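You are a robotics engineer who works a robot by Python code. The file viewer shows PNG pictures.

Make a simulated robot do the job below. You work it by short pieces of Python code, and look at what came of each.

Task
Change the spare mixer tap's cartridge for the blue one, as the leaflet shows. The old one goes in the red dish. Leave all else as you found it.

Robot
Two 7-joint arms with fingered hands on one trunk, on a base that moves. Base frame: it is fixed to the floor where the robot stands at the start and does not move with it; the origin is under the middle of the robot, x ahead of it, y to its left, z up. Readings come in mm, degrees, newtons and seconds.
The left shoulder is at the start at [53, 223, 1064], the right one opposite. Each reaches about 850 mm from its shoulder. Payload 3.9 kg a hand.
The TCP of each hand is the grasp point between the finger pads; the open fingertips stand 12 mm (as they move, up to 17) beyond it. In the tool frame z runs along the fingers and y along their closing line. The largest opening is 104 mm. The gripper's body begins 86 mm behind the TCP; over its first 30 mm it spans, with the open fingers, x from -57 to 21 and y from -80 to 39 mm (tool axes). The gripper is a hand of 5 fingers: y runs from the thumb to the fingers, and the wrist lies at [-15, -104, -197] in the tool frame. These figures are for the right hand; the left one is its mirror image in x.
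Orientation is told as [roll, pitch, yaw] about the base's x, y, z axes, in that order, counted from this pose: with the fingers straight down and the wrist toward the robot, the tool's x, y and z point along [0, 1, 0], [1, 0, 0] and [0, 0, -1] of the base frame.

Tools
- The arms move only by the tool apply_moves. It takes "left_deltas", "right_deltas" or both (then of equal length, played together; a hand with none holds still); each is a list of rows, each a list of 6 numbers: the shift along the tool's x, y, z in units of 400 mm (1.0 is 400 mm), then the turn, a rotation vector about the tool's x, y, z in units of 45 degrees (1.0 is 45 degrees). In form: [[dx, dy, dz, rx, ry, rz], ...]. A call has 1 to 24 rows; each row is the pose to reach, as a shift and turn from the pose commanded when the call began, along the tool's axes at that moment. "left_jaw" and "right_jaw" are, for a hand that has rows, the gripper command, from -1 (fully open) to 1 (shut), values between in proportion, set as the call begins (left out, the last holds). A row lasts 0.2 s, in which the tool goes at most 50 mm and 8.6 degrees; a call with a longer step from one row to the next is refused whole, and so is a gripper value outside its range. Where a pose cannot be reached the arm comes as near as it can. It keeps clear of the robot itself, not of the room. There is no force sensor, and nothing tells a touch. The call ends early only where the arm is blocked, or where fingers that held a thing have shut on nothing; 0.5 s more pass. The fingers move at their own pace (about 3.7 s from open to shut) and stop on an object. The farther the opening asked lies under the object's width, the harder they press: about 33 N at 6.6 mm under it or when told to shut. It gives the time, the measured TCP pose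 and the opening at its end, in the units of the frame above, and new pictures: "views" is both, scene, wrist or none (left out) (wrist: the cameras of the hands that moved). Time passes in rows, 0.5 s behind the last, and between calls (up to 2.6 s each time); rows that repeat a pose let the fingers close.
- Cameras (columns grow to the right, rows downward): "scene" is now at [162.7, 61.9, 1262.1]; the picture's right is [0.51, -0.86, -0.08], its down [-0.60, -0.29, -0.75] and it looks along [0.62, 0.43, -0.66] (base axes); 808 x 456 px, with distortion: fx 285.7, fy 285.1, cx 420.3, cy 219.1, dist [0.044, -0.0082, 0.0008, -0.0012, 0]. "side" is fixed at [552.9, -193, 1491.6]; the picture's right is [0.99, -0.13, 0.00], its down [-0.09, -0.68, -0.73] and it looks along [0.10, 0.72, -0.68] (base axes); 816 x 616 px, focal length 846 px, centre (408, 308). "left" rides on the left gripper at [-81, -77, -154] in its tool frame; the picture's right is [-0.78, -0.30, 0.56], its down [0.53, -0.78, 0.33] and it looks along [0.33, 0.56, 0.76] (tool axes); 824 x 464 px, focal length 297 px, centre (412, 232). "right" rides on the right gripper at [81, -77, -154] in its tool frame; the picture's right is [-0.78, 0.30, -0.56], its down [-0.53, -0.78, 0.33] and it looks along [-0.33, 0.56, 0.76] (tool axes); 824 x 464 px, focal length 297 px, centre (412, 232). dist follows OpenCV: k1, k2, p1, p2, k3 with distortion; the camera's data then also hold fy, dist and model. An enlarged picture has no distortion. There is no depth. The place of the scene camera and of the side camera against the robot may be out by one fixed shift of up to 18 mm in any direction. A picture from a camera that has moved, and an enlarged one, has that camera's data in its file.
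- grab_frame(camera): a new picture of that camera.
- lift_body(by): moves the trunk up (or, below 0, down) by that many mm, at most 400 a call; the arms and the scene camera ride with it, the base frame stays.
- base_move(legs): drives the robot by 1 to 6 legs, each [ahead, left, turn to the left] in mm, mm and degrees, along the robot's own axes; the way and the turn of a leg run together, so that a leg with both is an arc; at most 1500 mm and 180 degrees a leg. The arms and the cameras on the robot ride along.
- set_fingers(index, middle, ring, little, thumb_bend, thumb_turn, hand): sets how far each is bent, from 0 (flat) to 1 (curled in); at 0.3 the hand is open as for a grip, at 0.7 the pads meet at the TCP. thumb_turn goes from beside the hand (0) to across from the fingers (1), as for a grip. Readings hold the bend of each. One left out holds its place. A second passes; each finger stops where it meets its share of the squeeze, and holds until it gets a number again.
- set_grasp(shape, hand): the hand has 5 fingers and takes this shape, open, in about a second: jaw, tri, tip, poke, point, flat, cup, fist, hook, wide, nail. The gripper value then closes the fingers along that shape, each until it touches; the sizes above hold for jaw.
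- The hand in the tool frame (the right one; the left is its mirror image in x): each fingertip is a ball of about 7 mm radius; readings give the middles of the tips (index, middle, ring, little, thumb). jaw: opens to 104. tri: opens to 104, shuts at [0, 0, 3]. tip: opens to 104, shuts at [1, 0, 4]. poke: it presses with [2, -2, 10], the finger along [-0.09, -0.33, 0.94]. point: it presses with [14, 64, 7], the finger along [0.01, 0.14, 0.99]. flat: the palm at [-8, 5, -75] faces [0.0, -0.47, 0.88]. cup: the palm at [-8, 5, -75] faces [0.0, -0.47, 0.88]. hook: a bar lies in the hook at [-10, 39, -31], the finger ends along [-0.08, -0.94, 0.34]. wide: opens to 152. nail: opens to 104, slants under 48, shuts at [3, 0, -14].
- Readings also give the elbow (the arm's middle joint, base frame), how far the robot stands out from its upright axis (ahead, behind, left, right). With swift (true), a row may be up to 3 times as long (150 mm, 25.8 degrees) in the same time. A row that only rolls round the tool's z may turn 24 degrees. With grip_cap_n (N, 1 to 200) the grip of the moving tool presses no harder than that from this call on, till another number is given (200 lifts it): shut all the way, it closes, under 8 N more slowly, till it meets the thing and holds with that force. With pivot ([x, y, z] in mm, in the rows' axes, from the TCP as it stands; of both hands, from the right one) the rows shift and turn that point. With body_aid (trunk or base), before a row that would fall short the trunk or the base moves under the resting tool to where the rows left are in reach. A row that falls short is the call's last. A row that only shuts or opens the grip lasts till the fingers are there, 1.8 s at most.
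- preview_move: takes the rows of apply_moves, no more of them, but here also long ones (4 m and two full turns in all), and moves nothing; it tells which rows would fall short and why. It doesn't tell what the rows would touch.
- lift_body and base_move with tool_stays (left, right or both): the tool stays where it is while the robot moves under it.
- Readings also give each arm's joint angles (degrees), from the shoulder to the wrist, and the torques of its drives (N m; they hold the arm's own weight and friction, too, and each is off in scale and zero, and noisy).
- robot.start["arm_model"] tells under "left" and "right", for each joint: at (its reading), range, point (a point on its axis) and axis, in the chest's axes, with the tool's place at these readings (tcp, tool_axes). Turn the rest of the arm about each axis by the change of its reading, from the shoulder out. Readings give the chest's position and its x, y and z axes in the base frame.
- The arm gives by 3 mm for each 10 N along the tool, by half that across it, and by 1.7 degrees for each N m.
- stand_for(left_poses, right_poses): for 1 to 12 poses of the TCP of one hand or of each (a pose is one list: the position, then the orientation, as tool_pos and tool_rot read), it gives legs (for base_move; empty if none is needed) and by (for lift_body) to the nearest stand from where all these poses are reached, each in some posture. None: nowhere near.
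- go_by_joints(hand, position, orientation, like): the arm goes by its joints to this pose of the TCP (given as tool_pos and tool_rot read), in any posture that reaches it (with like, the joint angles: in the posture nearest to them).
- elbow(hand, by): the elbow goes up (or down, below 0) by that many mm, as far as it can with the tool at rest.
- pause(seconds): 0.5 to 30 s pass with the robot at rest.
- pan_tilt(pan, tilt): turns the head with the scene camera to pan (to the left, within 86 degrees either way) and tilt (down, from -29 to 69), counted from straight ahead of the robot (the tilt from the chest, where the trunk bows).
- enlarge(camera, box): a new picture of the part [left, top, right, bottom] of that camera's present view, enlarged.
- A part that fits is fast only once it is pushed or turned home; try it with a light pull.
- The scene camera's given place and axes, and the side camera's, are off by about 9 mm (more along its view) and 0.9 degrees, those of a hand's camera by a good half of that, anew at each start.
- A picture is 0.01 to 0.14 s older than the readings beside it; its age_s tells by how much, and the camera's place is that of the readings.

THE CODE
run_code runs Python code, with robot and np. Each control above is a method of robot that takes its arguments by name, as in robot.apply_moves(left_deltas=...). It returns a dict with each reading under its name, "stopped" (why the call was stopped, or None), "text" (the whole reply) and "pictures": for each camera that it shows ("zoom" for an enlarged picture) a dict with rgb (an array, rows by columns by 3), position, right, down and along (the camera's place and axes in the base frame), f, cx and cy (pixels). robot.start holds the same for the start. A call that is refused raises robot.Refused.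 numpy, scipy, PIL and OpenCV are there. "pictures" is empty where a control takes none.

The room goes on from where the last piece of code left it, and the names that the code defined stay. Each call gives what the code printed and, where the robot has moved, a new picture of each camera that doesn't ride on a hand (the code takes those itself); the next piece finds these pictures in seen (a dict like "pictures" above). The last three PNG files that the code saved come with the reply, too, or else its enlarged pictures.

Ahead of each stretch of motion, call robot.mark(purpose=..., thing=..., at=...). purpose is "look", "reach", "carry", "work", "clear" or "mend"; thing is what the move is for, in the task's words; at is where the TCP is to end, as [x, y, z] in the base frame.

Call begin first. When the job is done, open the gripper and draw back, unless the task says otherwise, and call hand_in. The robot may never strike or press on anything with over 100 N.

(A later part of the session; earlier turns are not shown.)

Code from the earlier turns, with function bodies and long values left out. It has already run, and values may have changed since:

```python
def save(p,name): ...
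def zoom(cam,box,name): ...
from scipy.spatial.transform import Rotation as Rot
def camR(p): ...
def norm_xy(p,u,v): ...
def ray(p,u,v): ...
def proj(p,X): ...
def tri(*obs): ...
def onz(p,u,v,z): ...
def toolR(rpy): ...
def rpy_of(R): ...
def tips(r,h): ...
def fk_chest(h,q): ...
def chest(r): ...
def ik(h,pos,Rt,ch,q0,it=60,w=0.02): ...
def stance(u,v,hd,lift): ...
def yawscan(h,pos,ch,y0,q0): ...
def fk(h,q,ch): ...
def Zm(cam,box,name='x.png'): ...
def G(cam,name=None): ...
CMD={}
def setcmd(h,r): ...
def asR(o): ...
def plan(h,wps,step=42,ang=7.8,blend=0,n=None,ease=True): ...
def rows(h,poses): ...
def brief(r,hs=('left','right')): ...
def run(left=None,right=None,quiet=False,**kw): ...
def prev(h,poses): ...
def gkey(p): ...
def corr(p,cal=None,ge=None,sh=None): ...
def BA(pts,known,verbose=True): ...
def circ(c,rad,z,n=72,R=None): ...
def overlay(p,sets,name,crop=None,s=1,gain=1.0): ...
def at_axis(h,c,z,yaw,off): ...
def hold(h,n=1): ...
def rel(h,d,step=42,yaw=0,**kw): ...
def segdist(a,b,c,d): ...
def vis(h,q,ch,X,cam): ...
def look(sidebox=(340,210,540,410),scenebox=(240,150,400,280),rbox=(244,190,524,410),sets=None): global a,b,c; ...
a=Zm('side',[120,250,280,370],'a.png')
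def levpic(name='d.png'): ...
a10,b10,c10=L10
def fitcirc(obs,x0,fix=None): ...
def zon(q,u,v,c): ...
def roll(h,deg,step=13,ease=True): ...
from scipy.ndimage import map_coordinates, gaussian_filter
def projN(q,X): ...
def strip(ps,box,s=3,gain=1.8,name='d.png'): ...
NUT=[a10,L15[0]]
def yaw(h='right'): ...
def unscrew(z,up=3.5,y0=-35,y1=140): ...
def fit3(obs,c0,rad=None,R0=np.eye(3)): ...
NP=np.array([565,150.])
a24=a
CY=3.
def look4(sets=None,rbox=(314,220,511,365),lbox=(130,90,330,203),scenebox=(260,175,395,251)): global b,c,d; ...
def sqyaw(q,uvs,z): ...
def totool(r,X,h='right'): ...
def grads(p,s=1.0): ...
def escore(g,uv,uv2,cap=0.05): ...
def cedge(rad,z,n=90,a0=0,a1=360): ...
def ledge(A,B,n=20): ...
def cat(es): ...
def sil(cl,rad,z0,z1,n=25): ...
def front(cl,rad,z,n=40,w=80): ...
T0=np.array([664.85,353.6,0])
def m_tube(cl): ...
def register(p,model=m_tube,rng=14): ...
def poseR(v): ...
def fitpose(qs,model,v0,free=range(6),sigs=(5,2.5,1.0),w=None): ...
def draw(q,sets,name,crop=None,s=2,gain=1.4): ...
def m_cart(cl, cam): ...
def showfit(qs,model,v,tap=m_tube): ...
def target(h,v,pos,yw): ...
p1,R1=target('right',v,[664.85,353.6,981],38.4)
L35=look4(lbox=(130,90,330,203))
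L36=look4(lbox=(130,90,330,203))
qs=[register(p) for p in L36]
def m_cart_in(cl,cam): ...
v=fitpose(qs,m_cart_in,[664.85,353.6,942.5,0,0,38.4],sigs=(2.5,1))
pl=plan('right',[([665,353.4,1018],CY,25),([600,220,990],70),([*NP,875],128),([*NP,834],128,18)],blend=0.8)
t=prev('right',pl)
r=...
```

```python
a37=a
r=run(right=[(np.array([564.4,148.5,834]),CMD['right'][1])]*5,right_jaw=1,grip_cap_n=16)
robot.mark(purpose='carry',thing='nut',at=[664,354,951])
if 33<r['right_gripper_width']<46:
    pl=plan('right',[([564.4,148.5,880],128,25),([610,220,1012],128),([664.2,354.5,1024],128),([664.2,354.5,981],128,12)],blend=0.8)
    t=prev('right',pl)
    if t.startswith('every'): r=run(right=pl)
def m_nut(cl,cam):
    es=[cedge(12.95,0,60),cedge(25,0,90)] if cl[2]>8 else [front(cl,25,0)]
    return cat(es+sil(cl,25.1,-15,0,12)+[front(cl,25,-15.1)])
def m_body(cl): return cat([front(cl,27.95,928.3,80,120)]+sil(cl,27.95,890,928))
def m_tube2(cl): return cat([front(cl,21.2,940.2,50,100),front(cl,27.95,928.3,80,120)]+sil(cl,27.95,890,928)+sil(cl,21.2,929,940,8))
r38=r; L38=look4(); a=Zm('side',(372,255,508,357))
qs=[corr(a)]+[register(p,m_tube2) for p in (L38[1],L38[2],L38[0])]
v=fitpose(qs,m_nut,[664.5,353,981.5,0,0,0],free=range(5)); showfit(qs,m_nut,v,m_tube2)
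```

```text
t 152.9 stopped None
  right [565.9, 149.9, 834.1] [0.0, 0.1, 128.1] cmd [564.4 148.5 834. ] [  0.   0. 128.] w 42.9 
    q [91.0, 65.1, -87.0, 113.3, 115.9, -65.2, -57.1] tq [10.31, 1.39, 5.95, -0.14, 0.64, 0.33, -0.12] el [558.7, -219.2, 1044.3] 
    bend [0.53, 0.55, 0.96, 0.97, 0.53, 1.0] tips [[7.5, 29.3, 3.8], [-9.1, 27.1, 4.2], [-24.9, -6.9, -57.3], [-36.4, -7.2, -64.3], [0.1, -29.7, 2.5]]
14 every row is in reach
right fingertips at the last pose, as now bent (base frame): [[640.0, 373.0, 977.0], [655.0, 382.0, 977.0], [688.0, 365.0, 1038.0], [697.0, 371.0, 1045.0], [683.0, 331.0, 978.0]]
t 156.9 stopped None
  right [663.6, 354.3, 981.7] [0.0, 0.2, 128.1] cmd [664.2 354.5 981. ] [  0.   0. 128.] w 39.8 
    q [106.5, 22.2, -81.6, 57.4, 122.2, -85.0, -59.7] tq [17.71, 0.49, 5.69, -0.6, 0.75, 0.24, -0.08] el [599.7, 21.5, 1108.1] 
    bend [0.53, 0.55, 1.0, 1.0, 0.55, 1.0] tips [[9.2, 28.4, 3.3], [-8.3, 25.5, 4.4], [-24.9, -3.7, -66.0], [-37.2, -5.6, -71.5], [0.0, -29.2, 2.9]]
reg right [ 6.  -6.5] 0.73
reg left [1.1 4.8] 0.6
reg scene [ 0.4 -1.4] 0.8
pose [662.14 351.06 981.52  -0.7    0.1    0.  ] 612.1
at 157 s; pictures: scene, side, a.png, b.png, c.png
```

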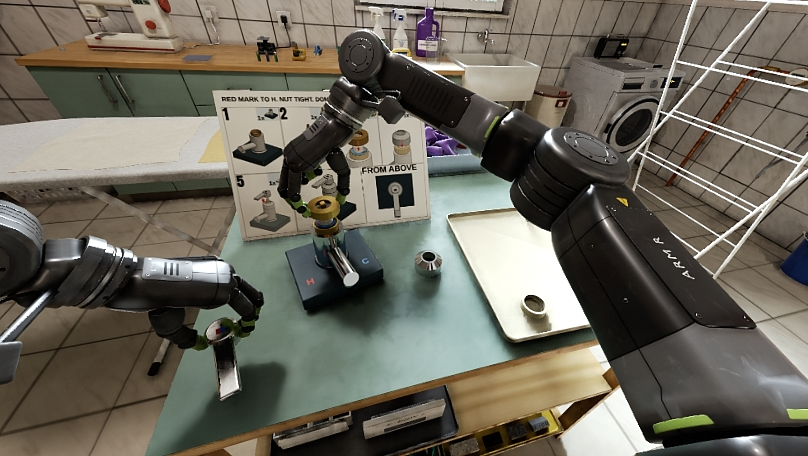

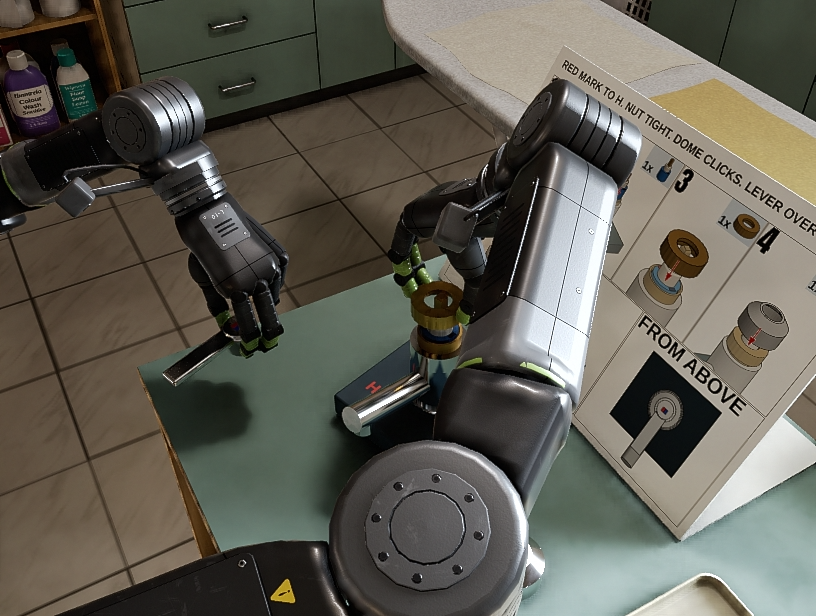

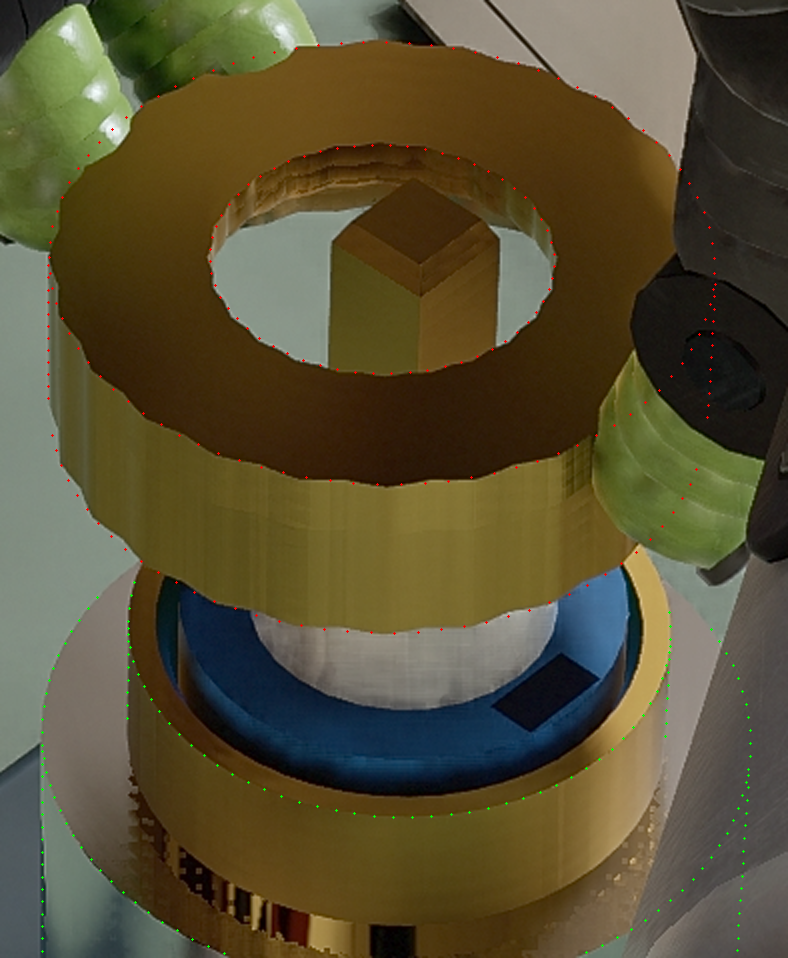

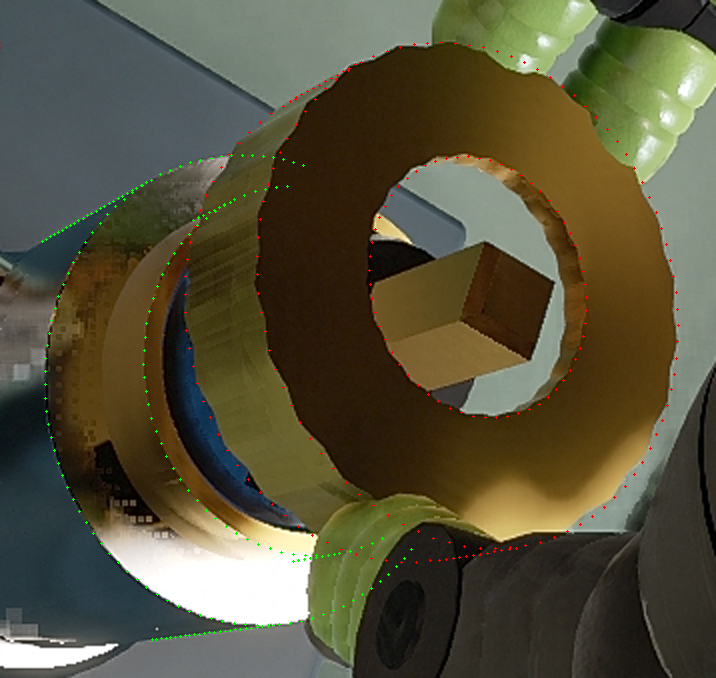

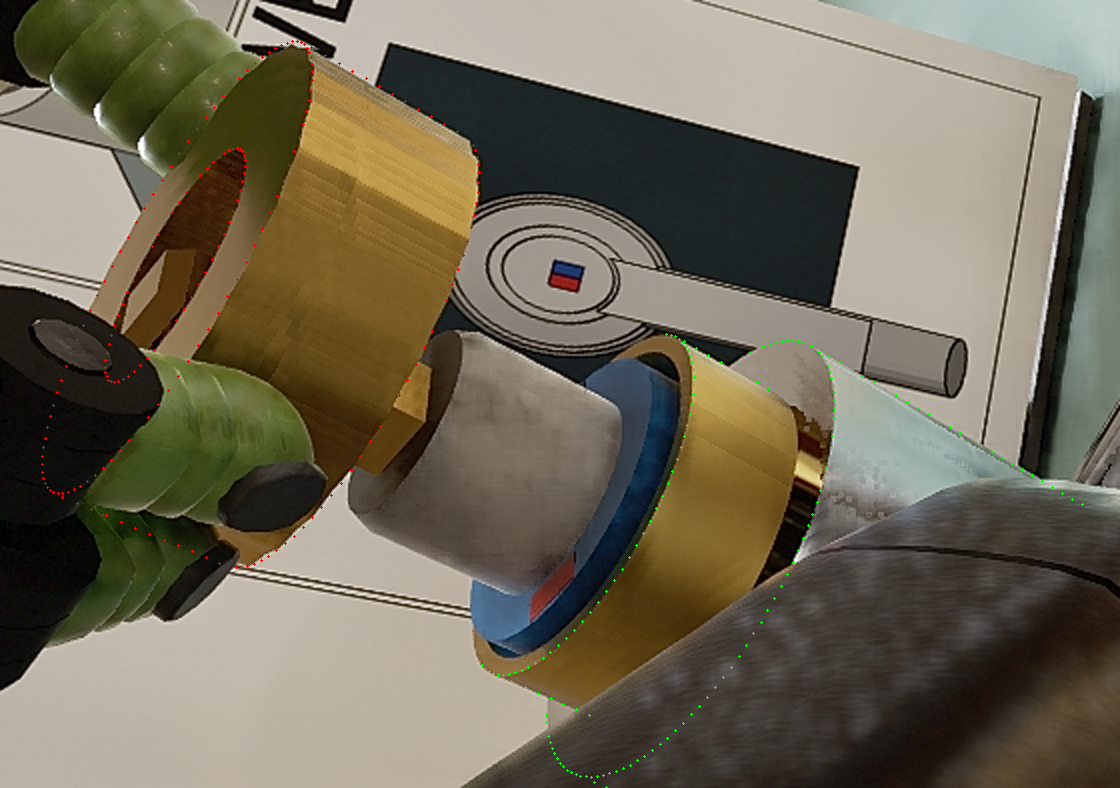

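```python
p1,R1=target('right',v,[665.0,353.7,974],0); print(p1,rpy_of(R1))
r=run(right=plan('right',[(p1,R1,5),(p1-[0,0,23],R1,4.5)]))
def m_nut2(cl,cam):
    return cat([front(cl,12.95,0,40,90),front(cl,25,0,80,130)]+sil(cl,25.1,-15,0,12)+[front(cl,25,-15.1)])
def nutpose(z0,side=True):
    global a,qs
    L=look4(); a=Zm('side',(372,270,508,372))
    qs=([corr(a)] if side else [])+[register(p,m_body,12) for p in (L[1],L[2],L[0])]
    v=fitpose(qs,m_nut2,[664.85,353.6,z0,0,0,0],free=range(5),sigs=(3,1.5)); showfit(qs,m_nut2,v,m_body); return v
v=nutpose(952); r39=r
```

```text
[667.05857657 357.14260047 973.521923  ] [ -0.50684877  -0.4904859  128.00216949]
t 158.7 stopped None
  right [667.0, 357.8, 950.7] [-0.3, -0.4, 128.1] cmd [667.1 357.1 950.5] [ -0.5  -0.5 128. ] w 39.8 
    q [104.0, 22.7, -83.3, 58.2, 122.4, -81.7, -61.8] tq [17.03, 0.4, 5.34, -0.83, 0.41, 0.13, -0.13] el [601.1, 17.6, 1095.8] 
    bend [0.53, 0.55, 1.0, 1.0, 0.55, 1.0] tips [[9.2, 28.4, 3.3], [-8.3, 25.5, 4.4], [-24.9, -3.7, -66.0], [-37.2, -5.6, -71.5], [0.6, -28.3, 2.6]]
reg right [ 7.1 -0.2] 0.73
reg left [0.9 5. ] 0.45
reg scene [ 0.7 -1.1] 0.84
pose [664.92 353.82 951.53  -0.28   0.51   0.  ] 494.4
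at 159 s; pictures: scene, side, a.png, b.png, c.png
```

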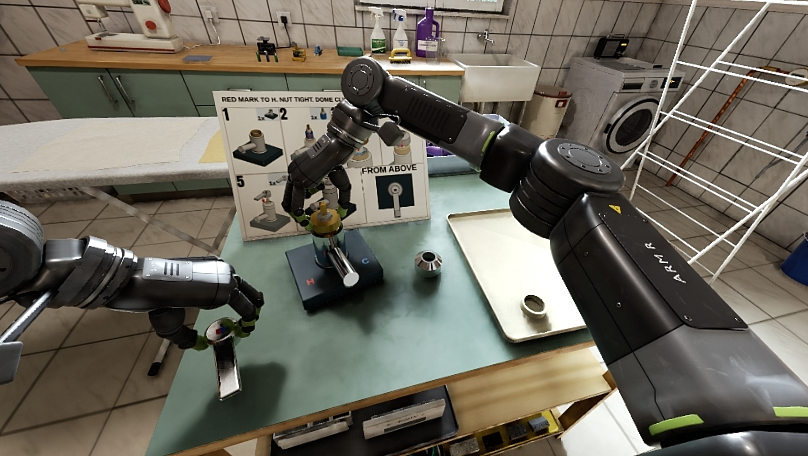

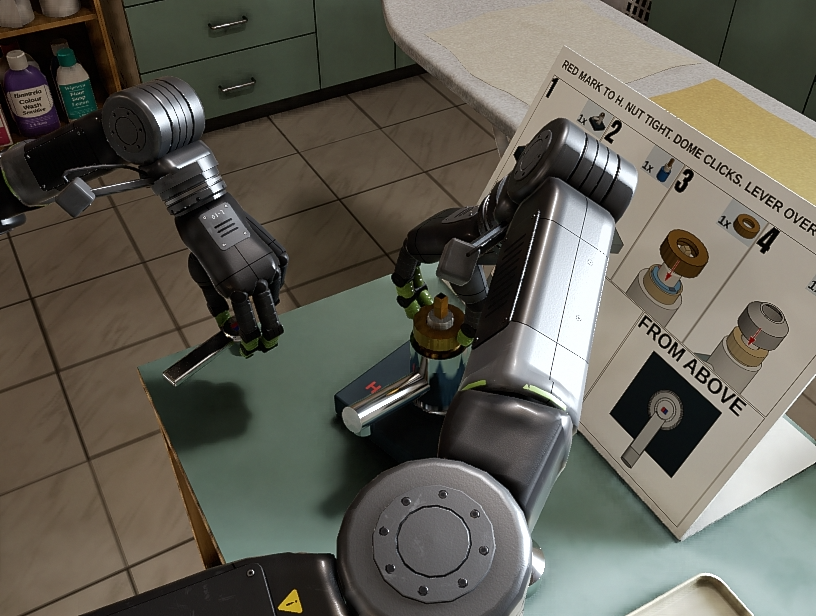

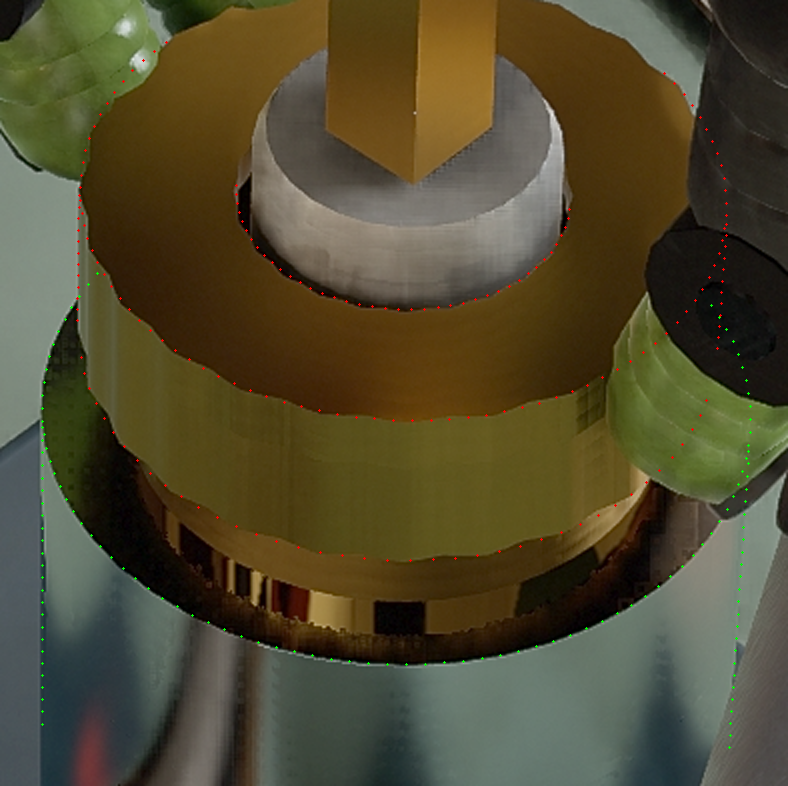

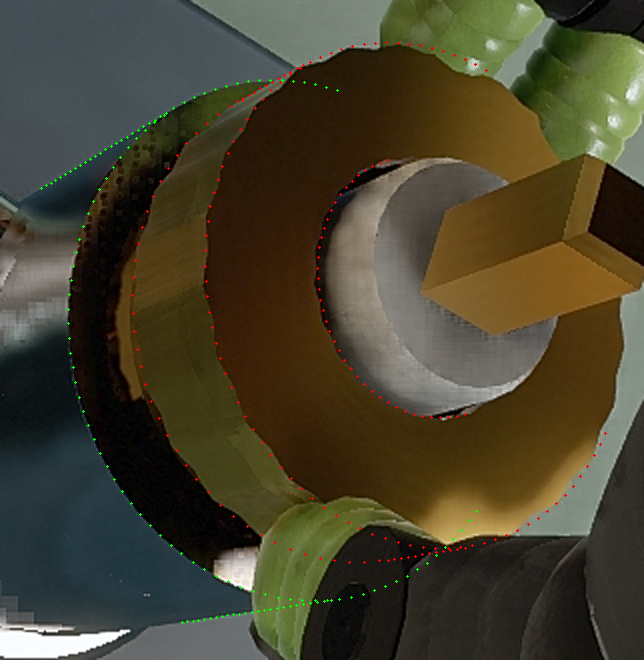

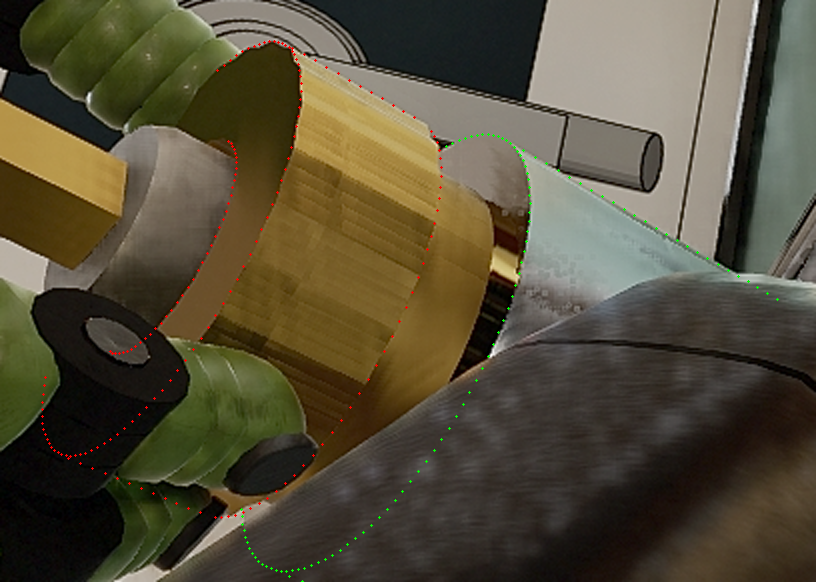

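```python
def cen(y):
    s=np.clip(y/128,-0.1,1); return T0[:2]+np.array([-0.35,-0.4])*(1-s)+np.array([3.4,1.9])*s+2*np.array([np.cos(np.radians(y)),np.sin(np.radians(y))])
robot.mark(purpose='work',thing='nut',at=[665,354,946])
pl=[(np.array([*cen(128),948.6]),CMD['right'][1])]
ys=np.linspace(128,-35,21)[1:]
pl+=[(np.array([*cen(y),948.6-0.6*(128-y)/163]),toolR([-.5*max(y,0)/128,-.5*max(y,0)/128,y])) for y in ys]
t=prev('right',pl)
if t.startswith('every'): r=run(right=pl,grip_cap_n=20)
v=nutpose(951,side=False)
```

```text
21 every row is in reach
right fingertips at the last pose, as now bent (base frame): [[694.0, 343.0, 944.0], [682.0, 331.0, 944.0], [648.0, 334.0, 1014.0], [640.0, 325.0, 1019.0], [643.0, 370.0, 945.0]]
t 163.4 stopped None
  right [663.7, 351.2, 949.4] [-0.1, -0.1, -34.9] cmd [665.8 351.8 948. ] [  0.   0. -35.] w 38.3 
    q [122.7, 5.3, -112.2, 71.8, 88.8, -101.5, 123.7] tq [15.04, 2.36, 2.93, -4.07, -1.02, 0.04, 0.08] el [547.1, 98.1, 1188.3] 
    bend [0.54, 0.56, 1.0, 1.0, 0.55, 1.0] tips [[9.4, 27.1, 4.9], [-7.6, 25.3, 3.1], [-24.9, -3.7, -66.0], [-37.2, -5.6, -71.5], [-0.4, -30.4, 3.8]]
reg right [-3.9  2.6] 0.64
reg left [ 4.5 -1.1] 0.49
reg scene [ 0.1 -2.4] 0.83
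pose [664.78 353.51 951.1    0.26  -0.06   0.  ] 385.7
at 163 s; pictures: scene, side, a.png, b.png, c.png
```

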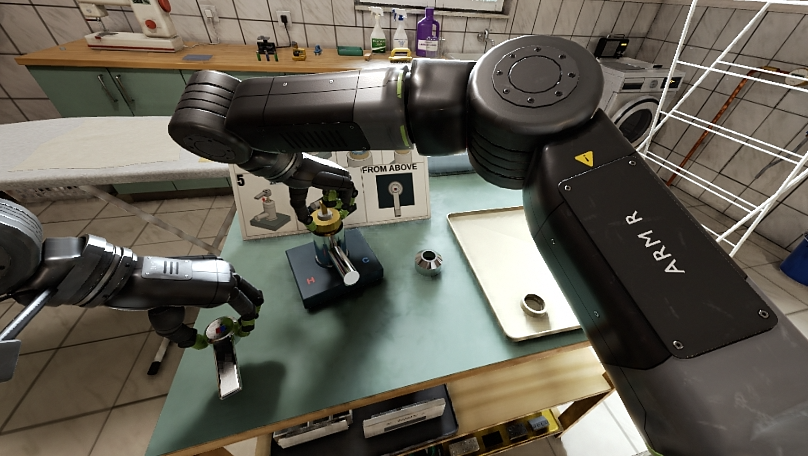

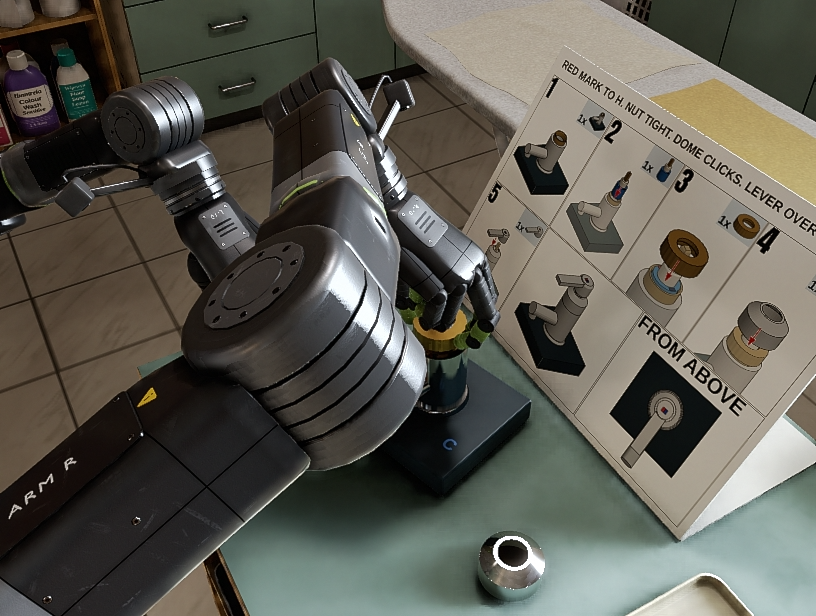

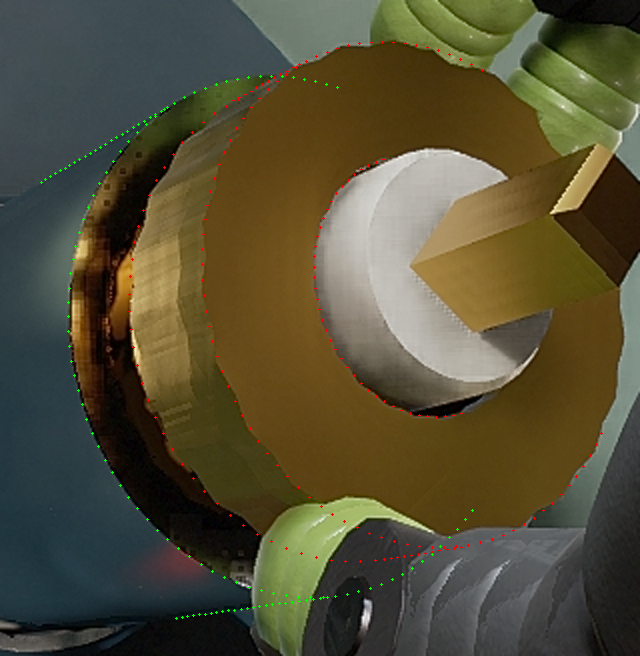

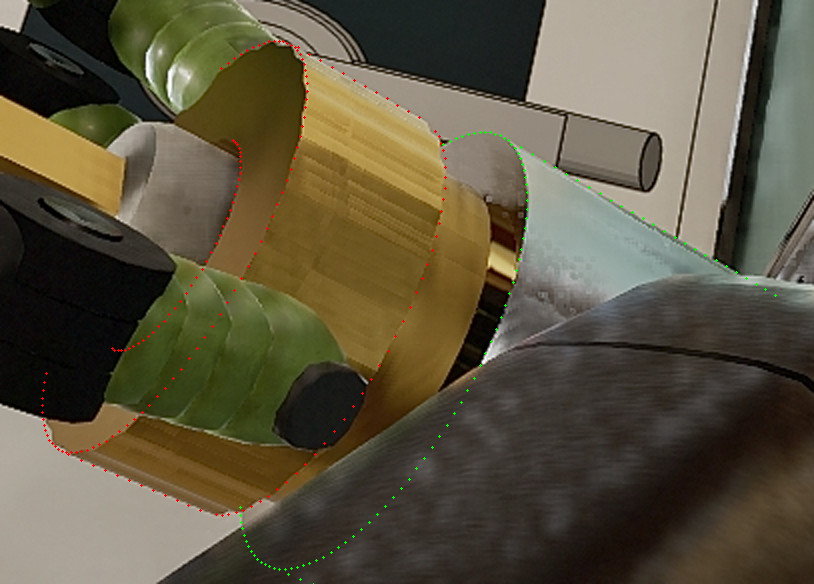

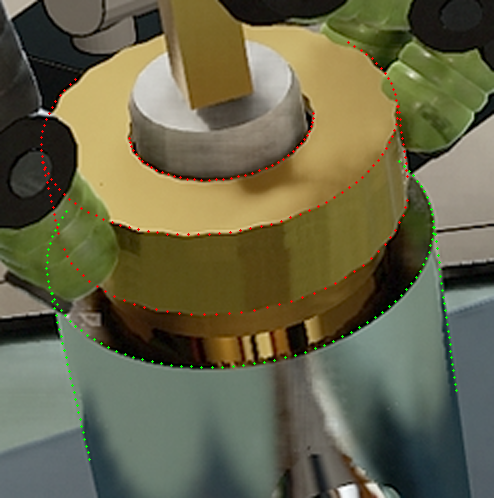

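```python
TC2=np.array([665.0,354.3]); NUT2=[]
def m_nutz(cl,cam): return cat([front(cl,12.95,0,40,60),front(cl,25,0,60,30),front(cl,25,-15.1,60,30)])
def nutz(p,z0):
    q=corr(p); g=grads(q); zs=np.arange(z0-1.5,z0+1.5,0.02); X,X2=m_nutz(q['position']-T0,'side')
    sc=[escore(g,projN(q,X+T0+[0,0,z]),projN(q,X2+T0+[0,0,z])).mean() for z in zs]; return round(zs[int(np.argmax(gaussian_filter(sc,8)))],2)
print('ref',[nutz(p,947.4+0.63*i) for i,p in enumerate(NUT[:8])])
def back(z,y1=138):
    y0=yaw(); n=int(np.ceil((y1-y0-16)/19.5)); ys=[y0+8]+list(np.linspace(y0+8,y1-8,n+1)[1:])+[y1]
    return run(right=hold('right')+[(np.array([*TC2,z]),toolR([0,0,y])) for y in ys],right_jaw=-0.27,quiet=True)
def screw(z,cap=20,y1=-35):
    back(z); p=Zm('side',(372,270,508,372)); NUT2.append(p); print('nut top before stroke',nutz(p,z+3))
    run(right=hold('right'),right_jaw=1,grip_cap_n=cap,quiet=True)
    return run(right=roll('right',y1-yaw()))
r=screw(947.6)
v=nutpose(950.4,side=False)
```

```text
ref [np.float64(947.34), np.float64(947.99), np.float64(948.66), np.float64(949.29), np.float64(949.9), np.float64(950.51), np.float64(951.12), np.float64(951.85)]
nut top before stroke 951.28
t 173.1 stopped None
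  right [664.9, 354.6, 946.0] [-0.1, 0.0, -35.3] cmd [665.  354.3 947.6] [  0.   0. -35.] w 39.8 
    q [123.0, 4.4, -113.6, 71.0, 89.9, -100.6, 123.9] tq [17.23, 1.15, 4.89, -4.07, -0.61, -0.58, -0.09] el [545.9, 104.2, 1190.8] 
    bend [0.55, 0.55, 1.0, 1.0, 0.55, 1.0] tips [[8.1, 26.8, 3.4], [-8.2, 28.3, 3.8], [-25.0, -5.2, -64.6], [-37.1, -6.1, -71.2], [-0.3, -31.2, 2.5]]
reg right [-3.1  8.8] 0.62
reg left [-2.7  1.4] 0.48
reg scene [ 0.1 -1.2] 0.83
pose [664.73 353.67 950.51  -0.04  -0.27   0.  ] 374.5
at 173 s; pictures: scene, side, a.png, b.png, c.png
```

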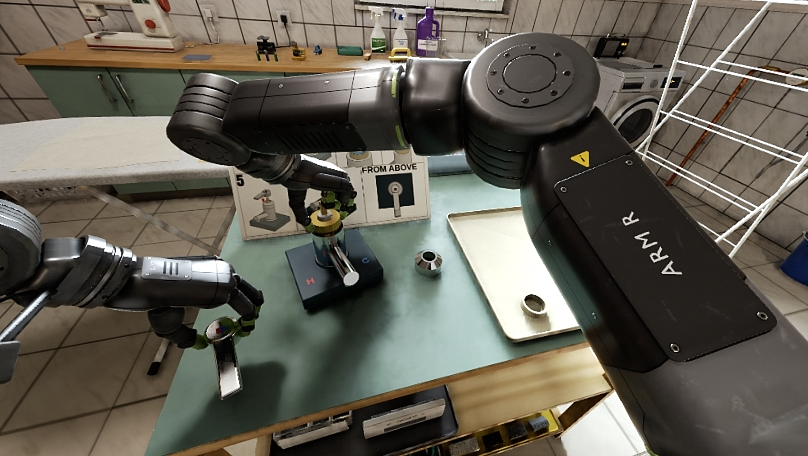

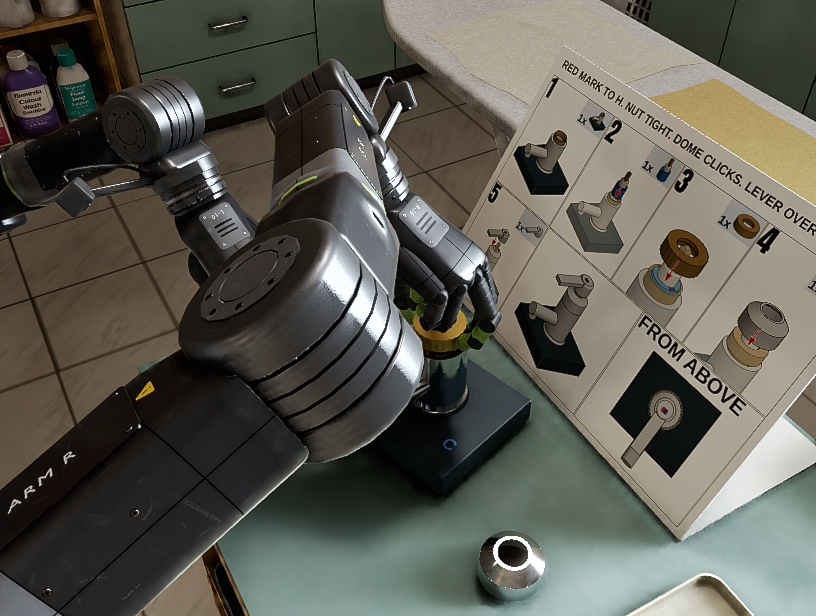

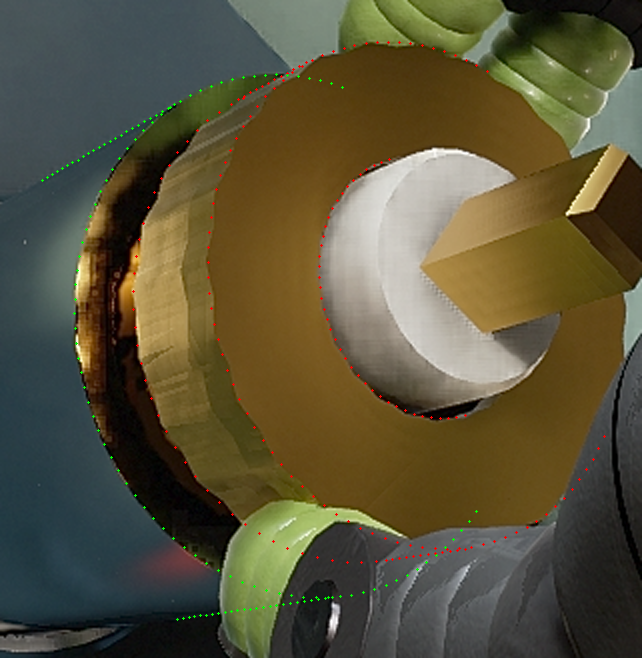

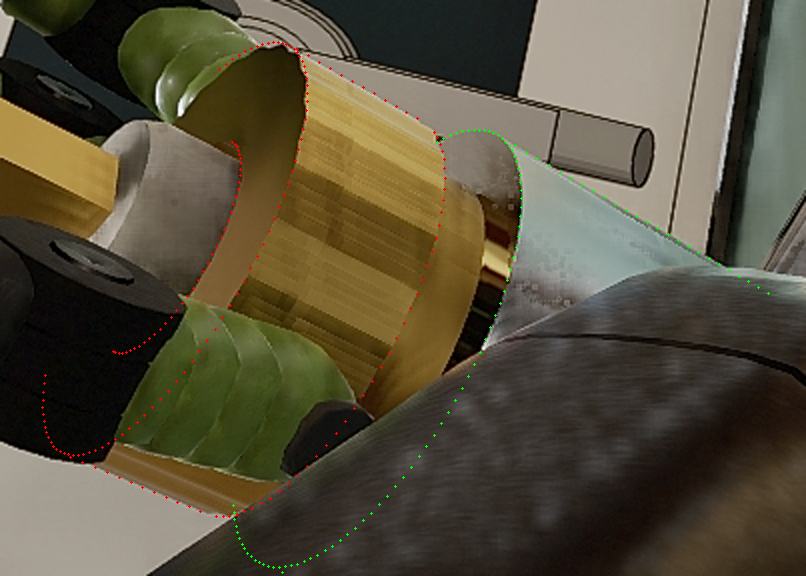

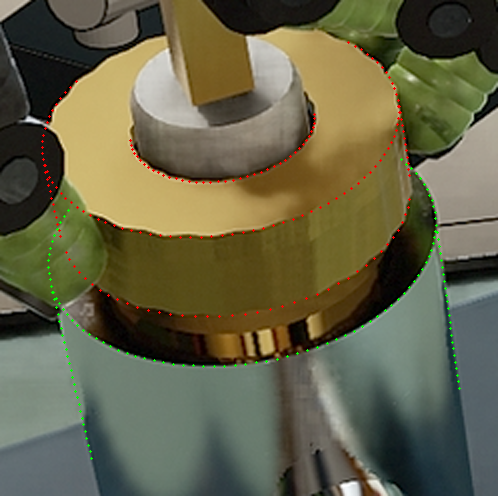

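```python
for z in (947.2,946.6,946.0,945.3):
    r=screw(z)
    if r['stopped']: break
v=nutpose(947.8,side=False); c_lev8=levpic()
```

```text
nut top before stroke 950.54
t 182.6 stopped None
  right [665.7, 355.3, 946.0] [-0.1, -0.2, -35.3] cmd [665.  354.3 947.2] [  0.   0. -35.] w 37.9 
    q [123.6, 3.8, -115.3, 70.9, 91.1, -99.4, 124.1] tq [17.0, 1.6, 4.51, -3.86, -0.4, -0.88, -0.07] el [542.4, 105.5, 1197.9] 
    bend [0.55, 0.55, 1.0, 1.0, 0.55, 1.0] tips [[8.8, 25.9, 4.9], [-9.3, 27.1, 4.0], [-25.4, -4.0, -65.1], [-36.8, -5.7, -71.1], [-1.8, -29.9, 3.4]]
nut top before stroke 949.82
t 192.4 stopped None
  right [663.7, 354.1, 944.7] [-0.2, 0.0, -34.8] cmd [665.  354.3 946.6] [  0.   0. -35.] w 38.3 
    q [124.8, 3.5, -116.8, 71.3, 92.6, -98.3, 123.9] tq [17.6, 1.91, 4.45, -5.09, -1.12, -0.42, -0.02] el [539.0, 102.5, 1202.3] 
    bend [0.54, 0.55, 1.0, 1.0, 0.55, 1.0] tips [[9.5, 26.9, 3.3], [-9.2, 27.5, 3.8], [-25.1, -4.9, -65.1], [-36.8, -4.7, -70.4], [-0.8, -28.8, 3.2]]
nut top before stroke 949.1
t 202.3 stopped None
  right [664.0, 354.8, 945.2] [-0.3, -0.7, -35.0] cmd [665.  354.3 946. ] [  0.   0. -35.] w 38.2 
    q [126.6, 2.3, -120.3, 71.3, 95.5, -96.0, 124.0] tq [18.16, 2.72, 3.93, -5.62, -1.48, -0.28, 0.09] el [534.1, 105.8, 1211.5] 
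    bend [0.54, 0.54, 1.0, 1.0, 0.58, 1.0] tips [[9.8, 26.9, 4.0], [-7.8, 26.8, 3.2], [-25.1, -4.3, -64.9], [-36.6, -6.0, -70.3], [-0.7, -29.8, 2.3]]
nut top before stroke 948.34
t 211.7 stopped None
  right [664.8, 354.1, 944.8] [0.1, 0.0, -35.2] cmd [665.  354.3 945.3] [  0.   0. -35.] w 38.3 
    q [124.7, 3.5, -117.2, 71.3, 92.9, -97.8, 124.3] tq [17.89, 2.39, 4.62, -4.34, -0.97, -0.27, -0.03] el [537.8, 105.4, 1202.1] 
    bend [0.55, 0.55, 1.0, 1.0, 0.55, 1.0] tips [[8.8, 26.2, 2.9], [-7.9, 26.7, 3.7], [-24.9, -5.4, -65.9], [-36.8, -6.3, -70.7], [-0.5, -29.6, 2.4]]
reg right [-4.1  7.7] 0.59
reg left [-2.8  1.1] 0.49
reg scene [ 0.1 -3. ] 0.8
pose [664.79 353.61 947.48  -0.06   0.03   0.  ] 368.2
L 28.3 [[-7.8, 20.3, 4.0], [9.3, 19.3, 4.3]] [0.0, -26.2, 2.7]
at 212 s; pictures: scene, side, b.png, c.png, d.png
```

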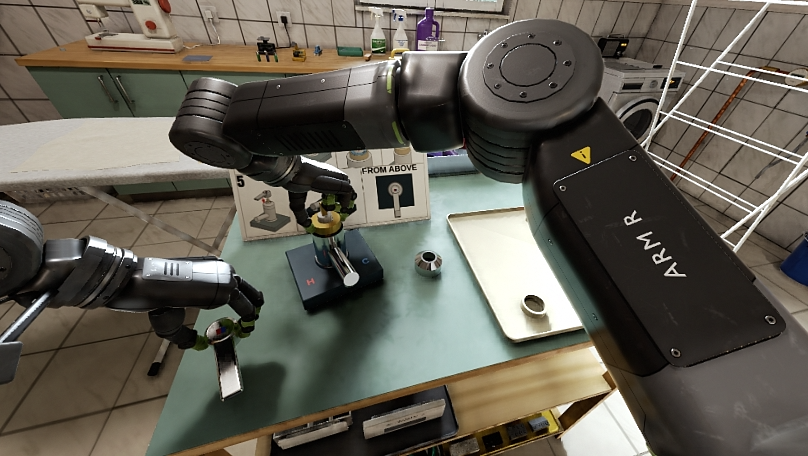

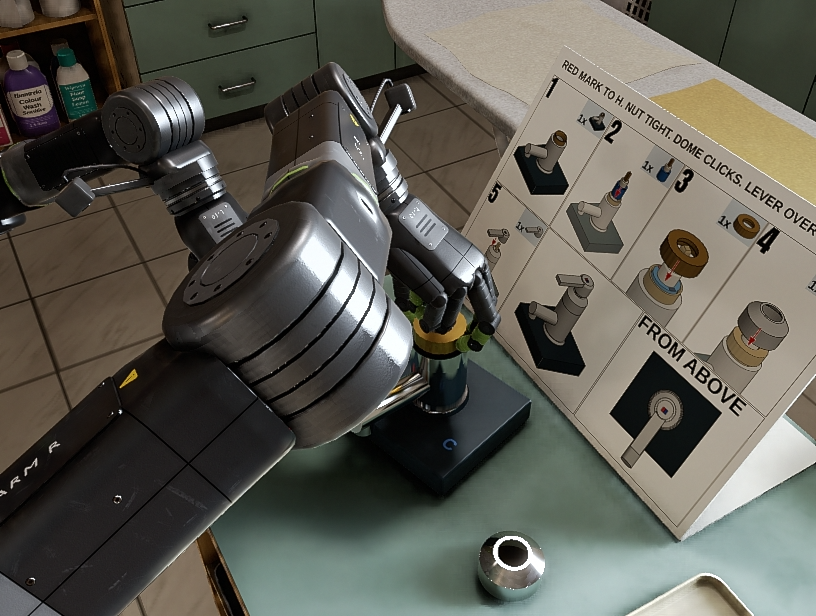

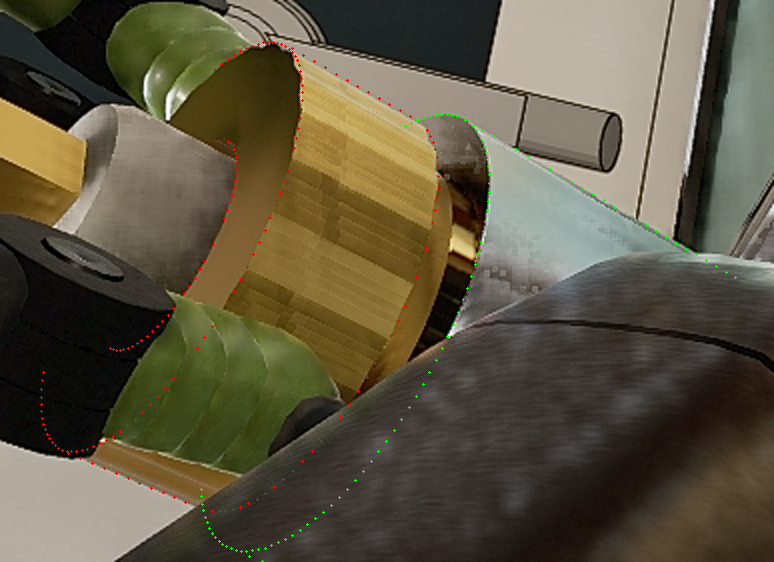

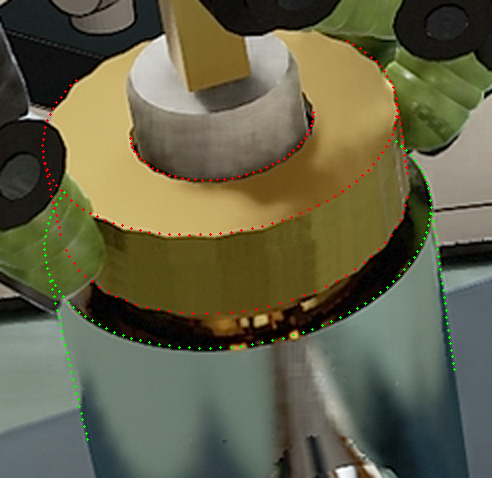

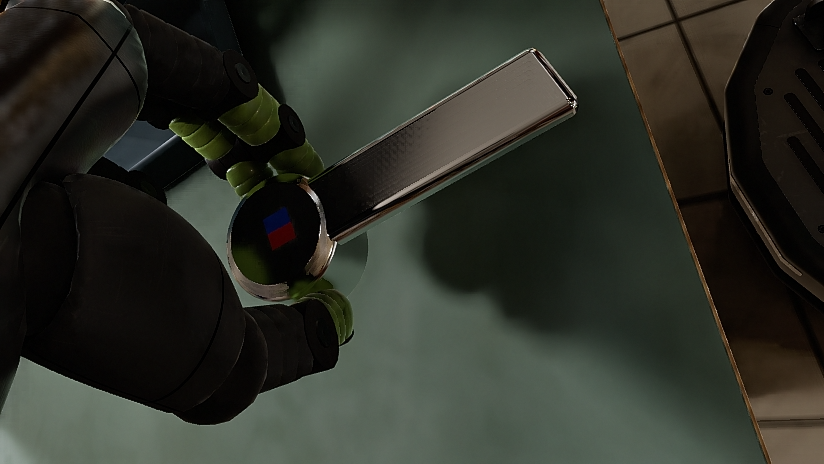

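```python
def phase(q,z,w=120):
    g=grads(q,1.0); cl=q['position']-T0; az=np.arctan2(cl[1],cl[0]); th=az+np.radians(np.linspace(-w,w,8*w)); rs=np.arange(23.6,26.4,0.04); Sx=[]
    for rr_ in rs:
        X=np.stack([rr_*np.cos(th),rr_*np.sin(th),0*th+z],1); X2=X+0.1*np.stack([-np.sin(th),np.cos(th),0*th],1)
        Sx.append(escore(g,projN(q,X+T0),projN(q,X2+T0),1.0))
    Sx=np.array(Sx); rb=rs[Sx.argmax(0)]; wt=np.minimum(Sx.max(0),np.median(Sx.max(0))); e=np.clip(rb-gaussian_filter(rb,40),-.5,.5)
    cf=(wt*e*np.exp(24j*th)).sum()/wt.sum(); return round(np.degrees(np.angle(cf))/24%15,1),round(2*abs(cf),2)
print('orig phase',phase(corr(a10),947.34,60))
def nutstate(z=947.4):
    L=look4(rbox=(344,240,481,345)); q=[register(p,m_body,14) for p in L]
    print('yaw',round(yaw(),1),'phase',[phase(x,z,75) for x in q]); return L
r=back(944.8); p=Zm('side',(372,270,508,372)); NUT2.append(p); zt_=nutz(p,947.6); print(zt_,phase(corr(p),zt_,45))
r=run(right=hold('right'),right_jaw=1,grip_cap_n=200); nutstate(zt_)
r=run(right=roll('right',-65,step=10)); L=nutstate()
```

```text
orig phase (np.float64(8.2), np.float64(0.23))
947.6 (np.float64(3.5), np.float64(0.24))
t 217.8 stopped None
  right [664.5, 354.3, 944.8] [0.0, 0.1, 138.1] cmd [665.  354.3 944.8] [  0.   0. 138.] w 35.1 
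    q [104.5, 19.2, -85.3, 51.9, 125.7, -88.0, -72.9] tq [19.12, 0.3, 5.1, -1.2, 0.66, 0.01, -0.06] el [595.4, 36.3, 1100.0] 
    bend [0.54, 0.55, 0.99, 1.0, 0.55, 1.0] tips [[8.9, 26.9, 3.9], [-9.8, 26.6, 4.2], [-24.8, -7.1, -61.0], [-36.2, -7.8, -68.0], [-0.2, -28.2, 3.1]]
reg scene [ 0.3 -0.7] 0.8
reg right [  9.3 -15.6] 0.58
reg left [-3.4  1. ] 0.46
yaw 138.0 phase [(np.float64(1.7), np.float64(0.21)), (np.float64(1.5), np.float64(0.22)), (np.float64(0.5), np.float64(0.16))]
t 220.0 stopped None
  right [664.7, 354.1, 944.7] [0.2, 0.1, 73.0] cmd [665.  354.3 944.8] [ 0.  0. 73.] w 34.2 
    q [119.5, 33.0, -106.5, 89.5, 99.4, -49.3, 13.7] tq [17.62, 0.76, 6.73, -4.44, -0.95, 0.82, -0.1] el [594.2, -50.3, 1161.8] 
    bend [0.54, 0.55, 1.0, 1.0, 0.55, 1.0] tips [[10.5, 27.1, 3.8], [-9.6, 27.2, 4.3], [-25.2, -5.1, -64.9], [-36.8, -5.9, -69.5], [-0.2, -28.2, 3.1]]
reg scene [ 0.4 -1.3] 0.84
reg right [ -6.4 -10.2] 0.63
reg left [-3.2  0.4] 0.47
yaw 73.0 phase [(np.float64(13.6), np.float64(0.21)), (np.float64(13.4), np.float64(0.24)), (np.float64(14.3), np.float64(0.21))]
at 220 s; pictures: scene, side, b.png, c.png, d.png
```

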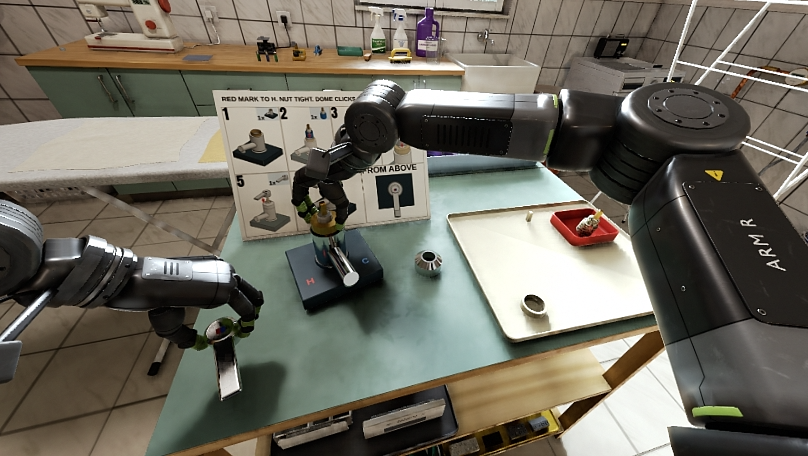

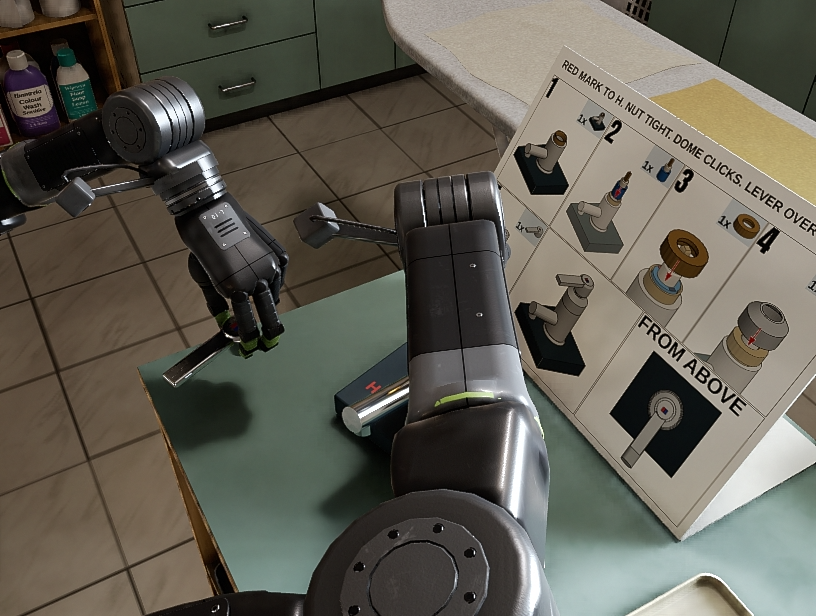

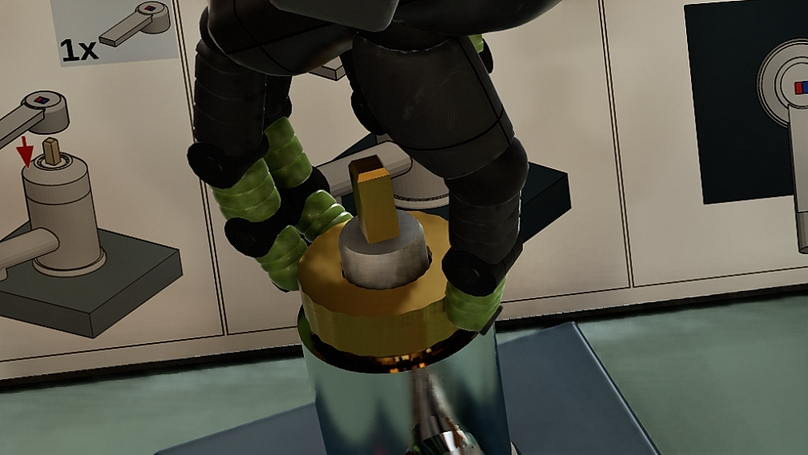

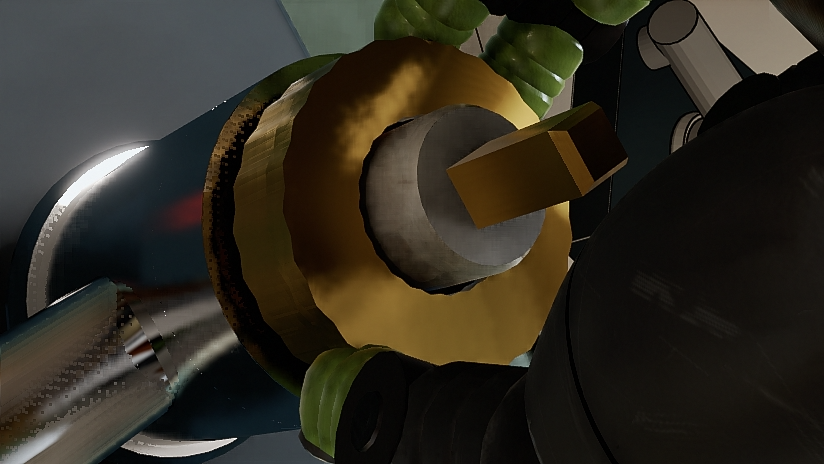

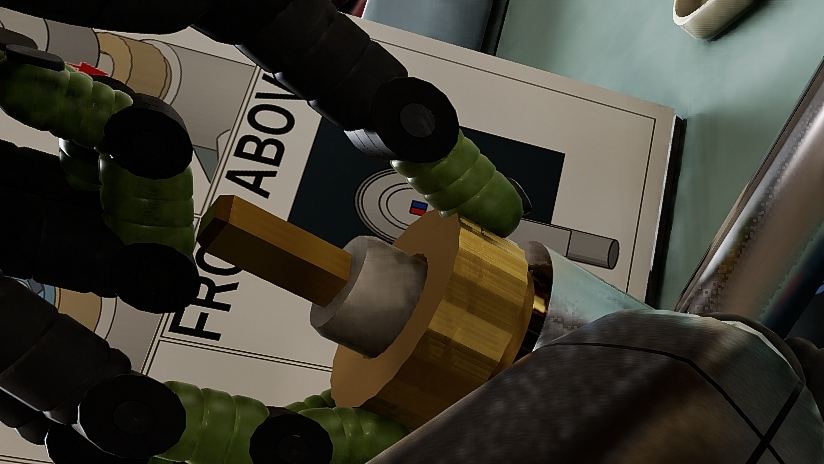

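```python
zd=Zm('scene',(520,188,655,264),'a.png')
r=run(right=roll('right',-22,step=7)); L=nutstate(947.3)
save(zd,'a.png')
```

```text
t 221.4 stopped None
  right [663.7, 355.1, 944.1] [0.4, -0.2, 51.6] cmd [665.  354.3 944.8] [ 0.  0. 51.] w 34.0 
    q [125.8, 29.6, -113.6, 95.0, 85.3, -51.4, 49.2] tq [17.28, 0.64, 6.07, -5.03, -1.26, 0.19, 0.03] el [581.5, -35.3, 1188.6] 
    bend [0.55, 0.55, 1.0, 1.0, 0.58, 1.0] tips [[10.5, 27.1, 3.8], [-9.6, 27.2, 4.3], [-25.2, -5.1, -64.9], [-36.8, -5.9, -69.5], [-2.5, -28.3, 2.3]]
reg scene [ 0.8 -0.2] 0.82
reg right [-12.1  -2.1] 0.67
reg left [-2.8  0.8] 0.47
yaw 51.0 phase [(np.float64(9.6), np.float64(0.11)), (np.float64(9.9), np.float64(0.21)), (np.float64(10.9), np.float64(0.26))]
at 221 s; pictures: scene, side, c.png, d.png, a.png
```

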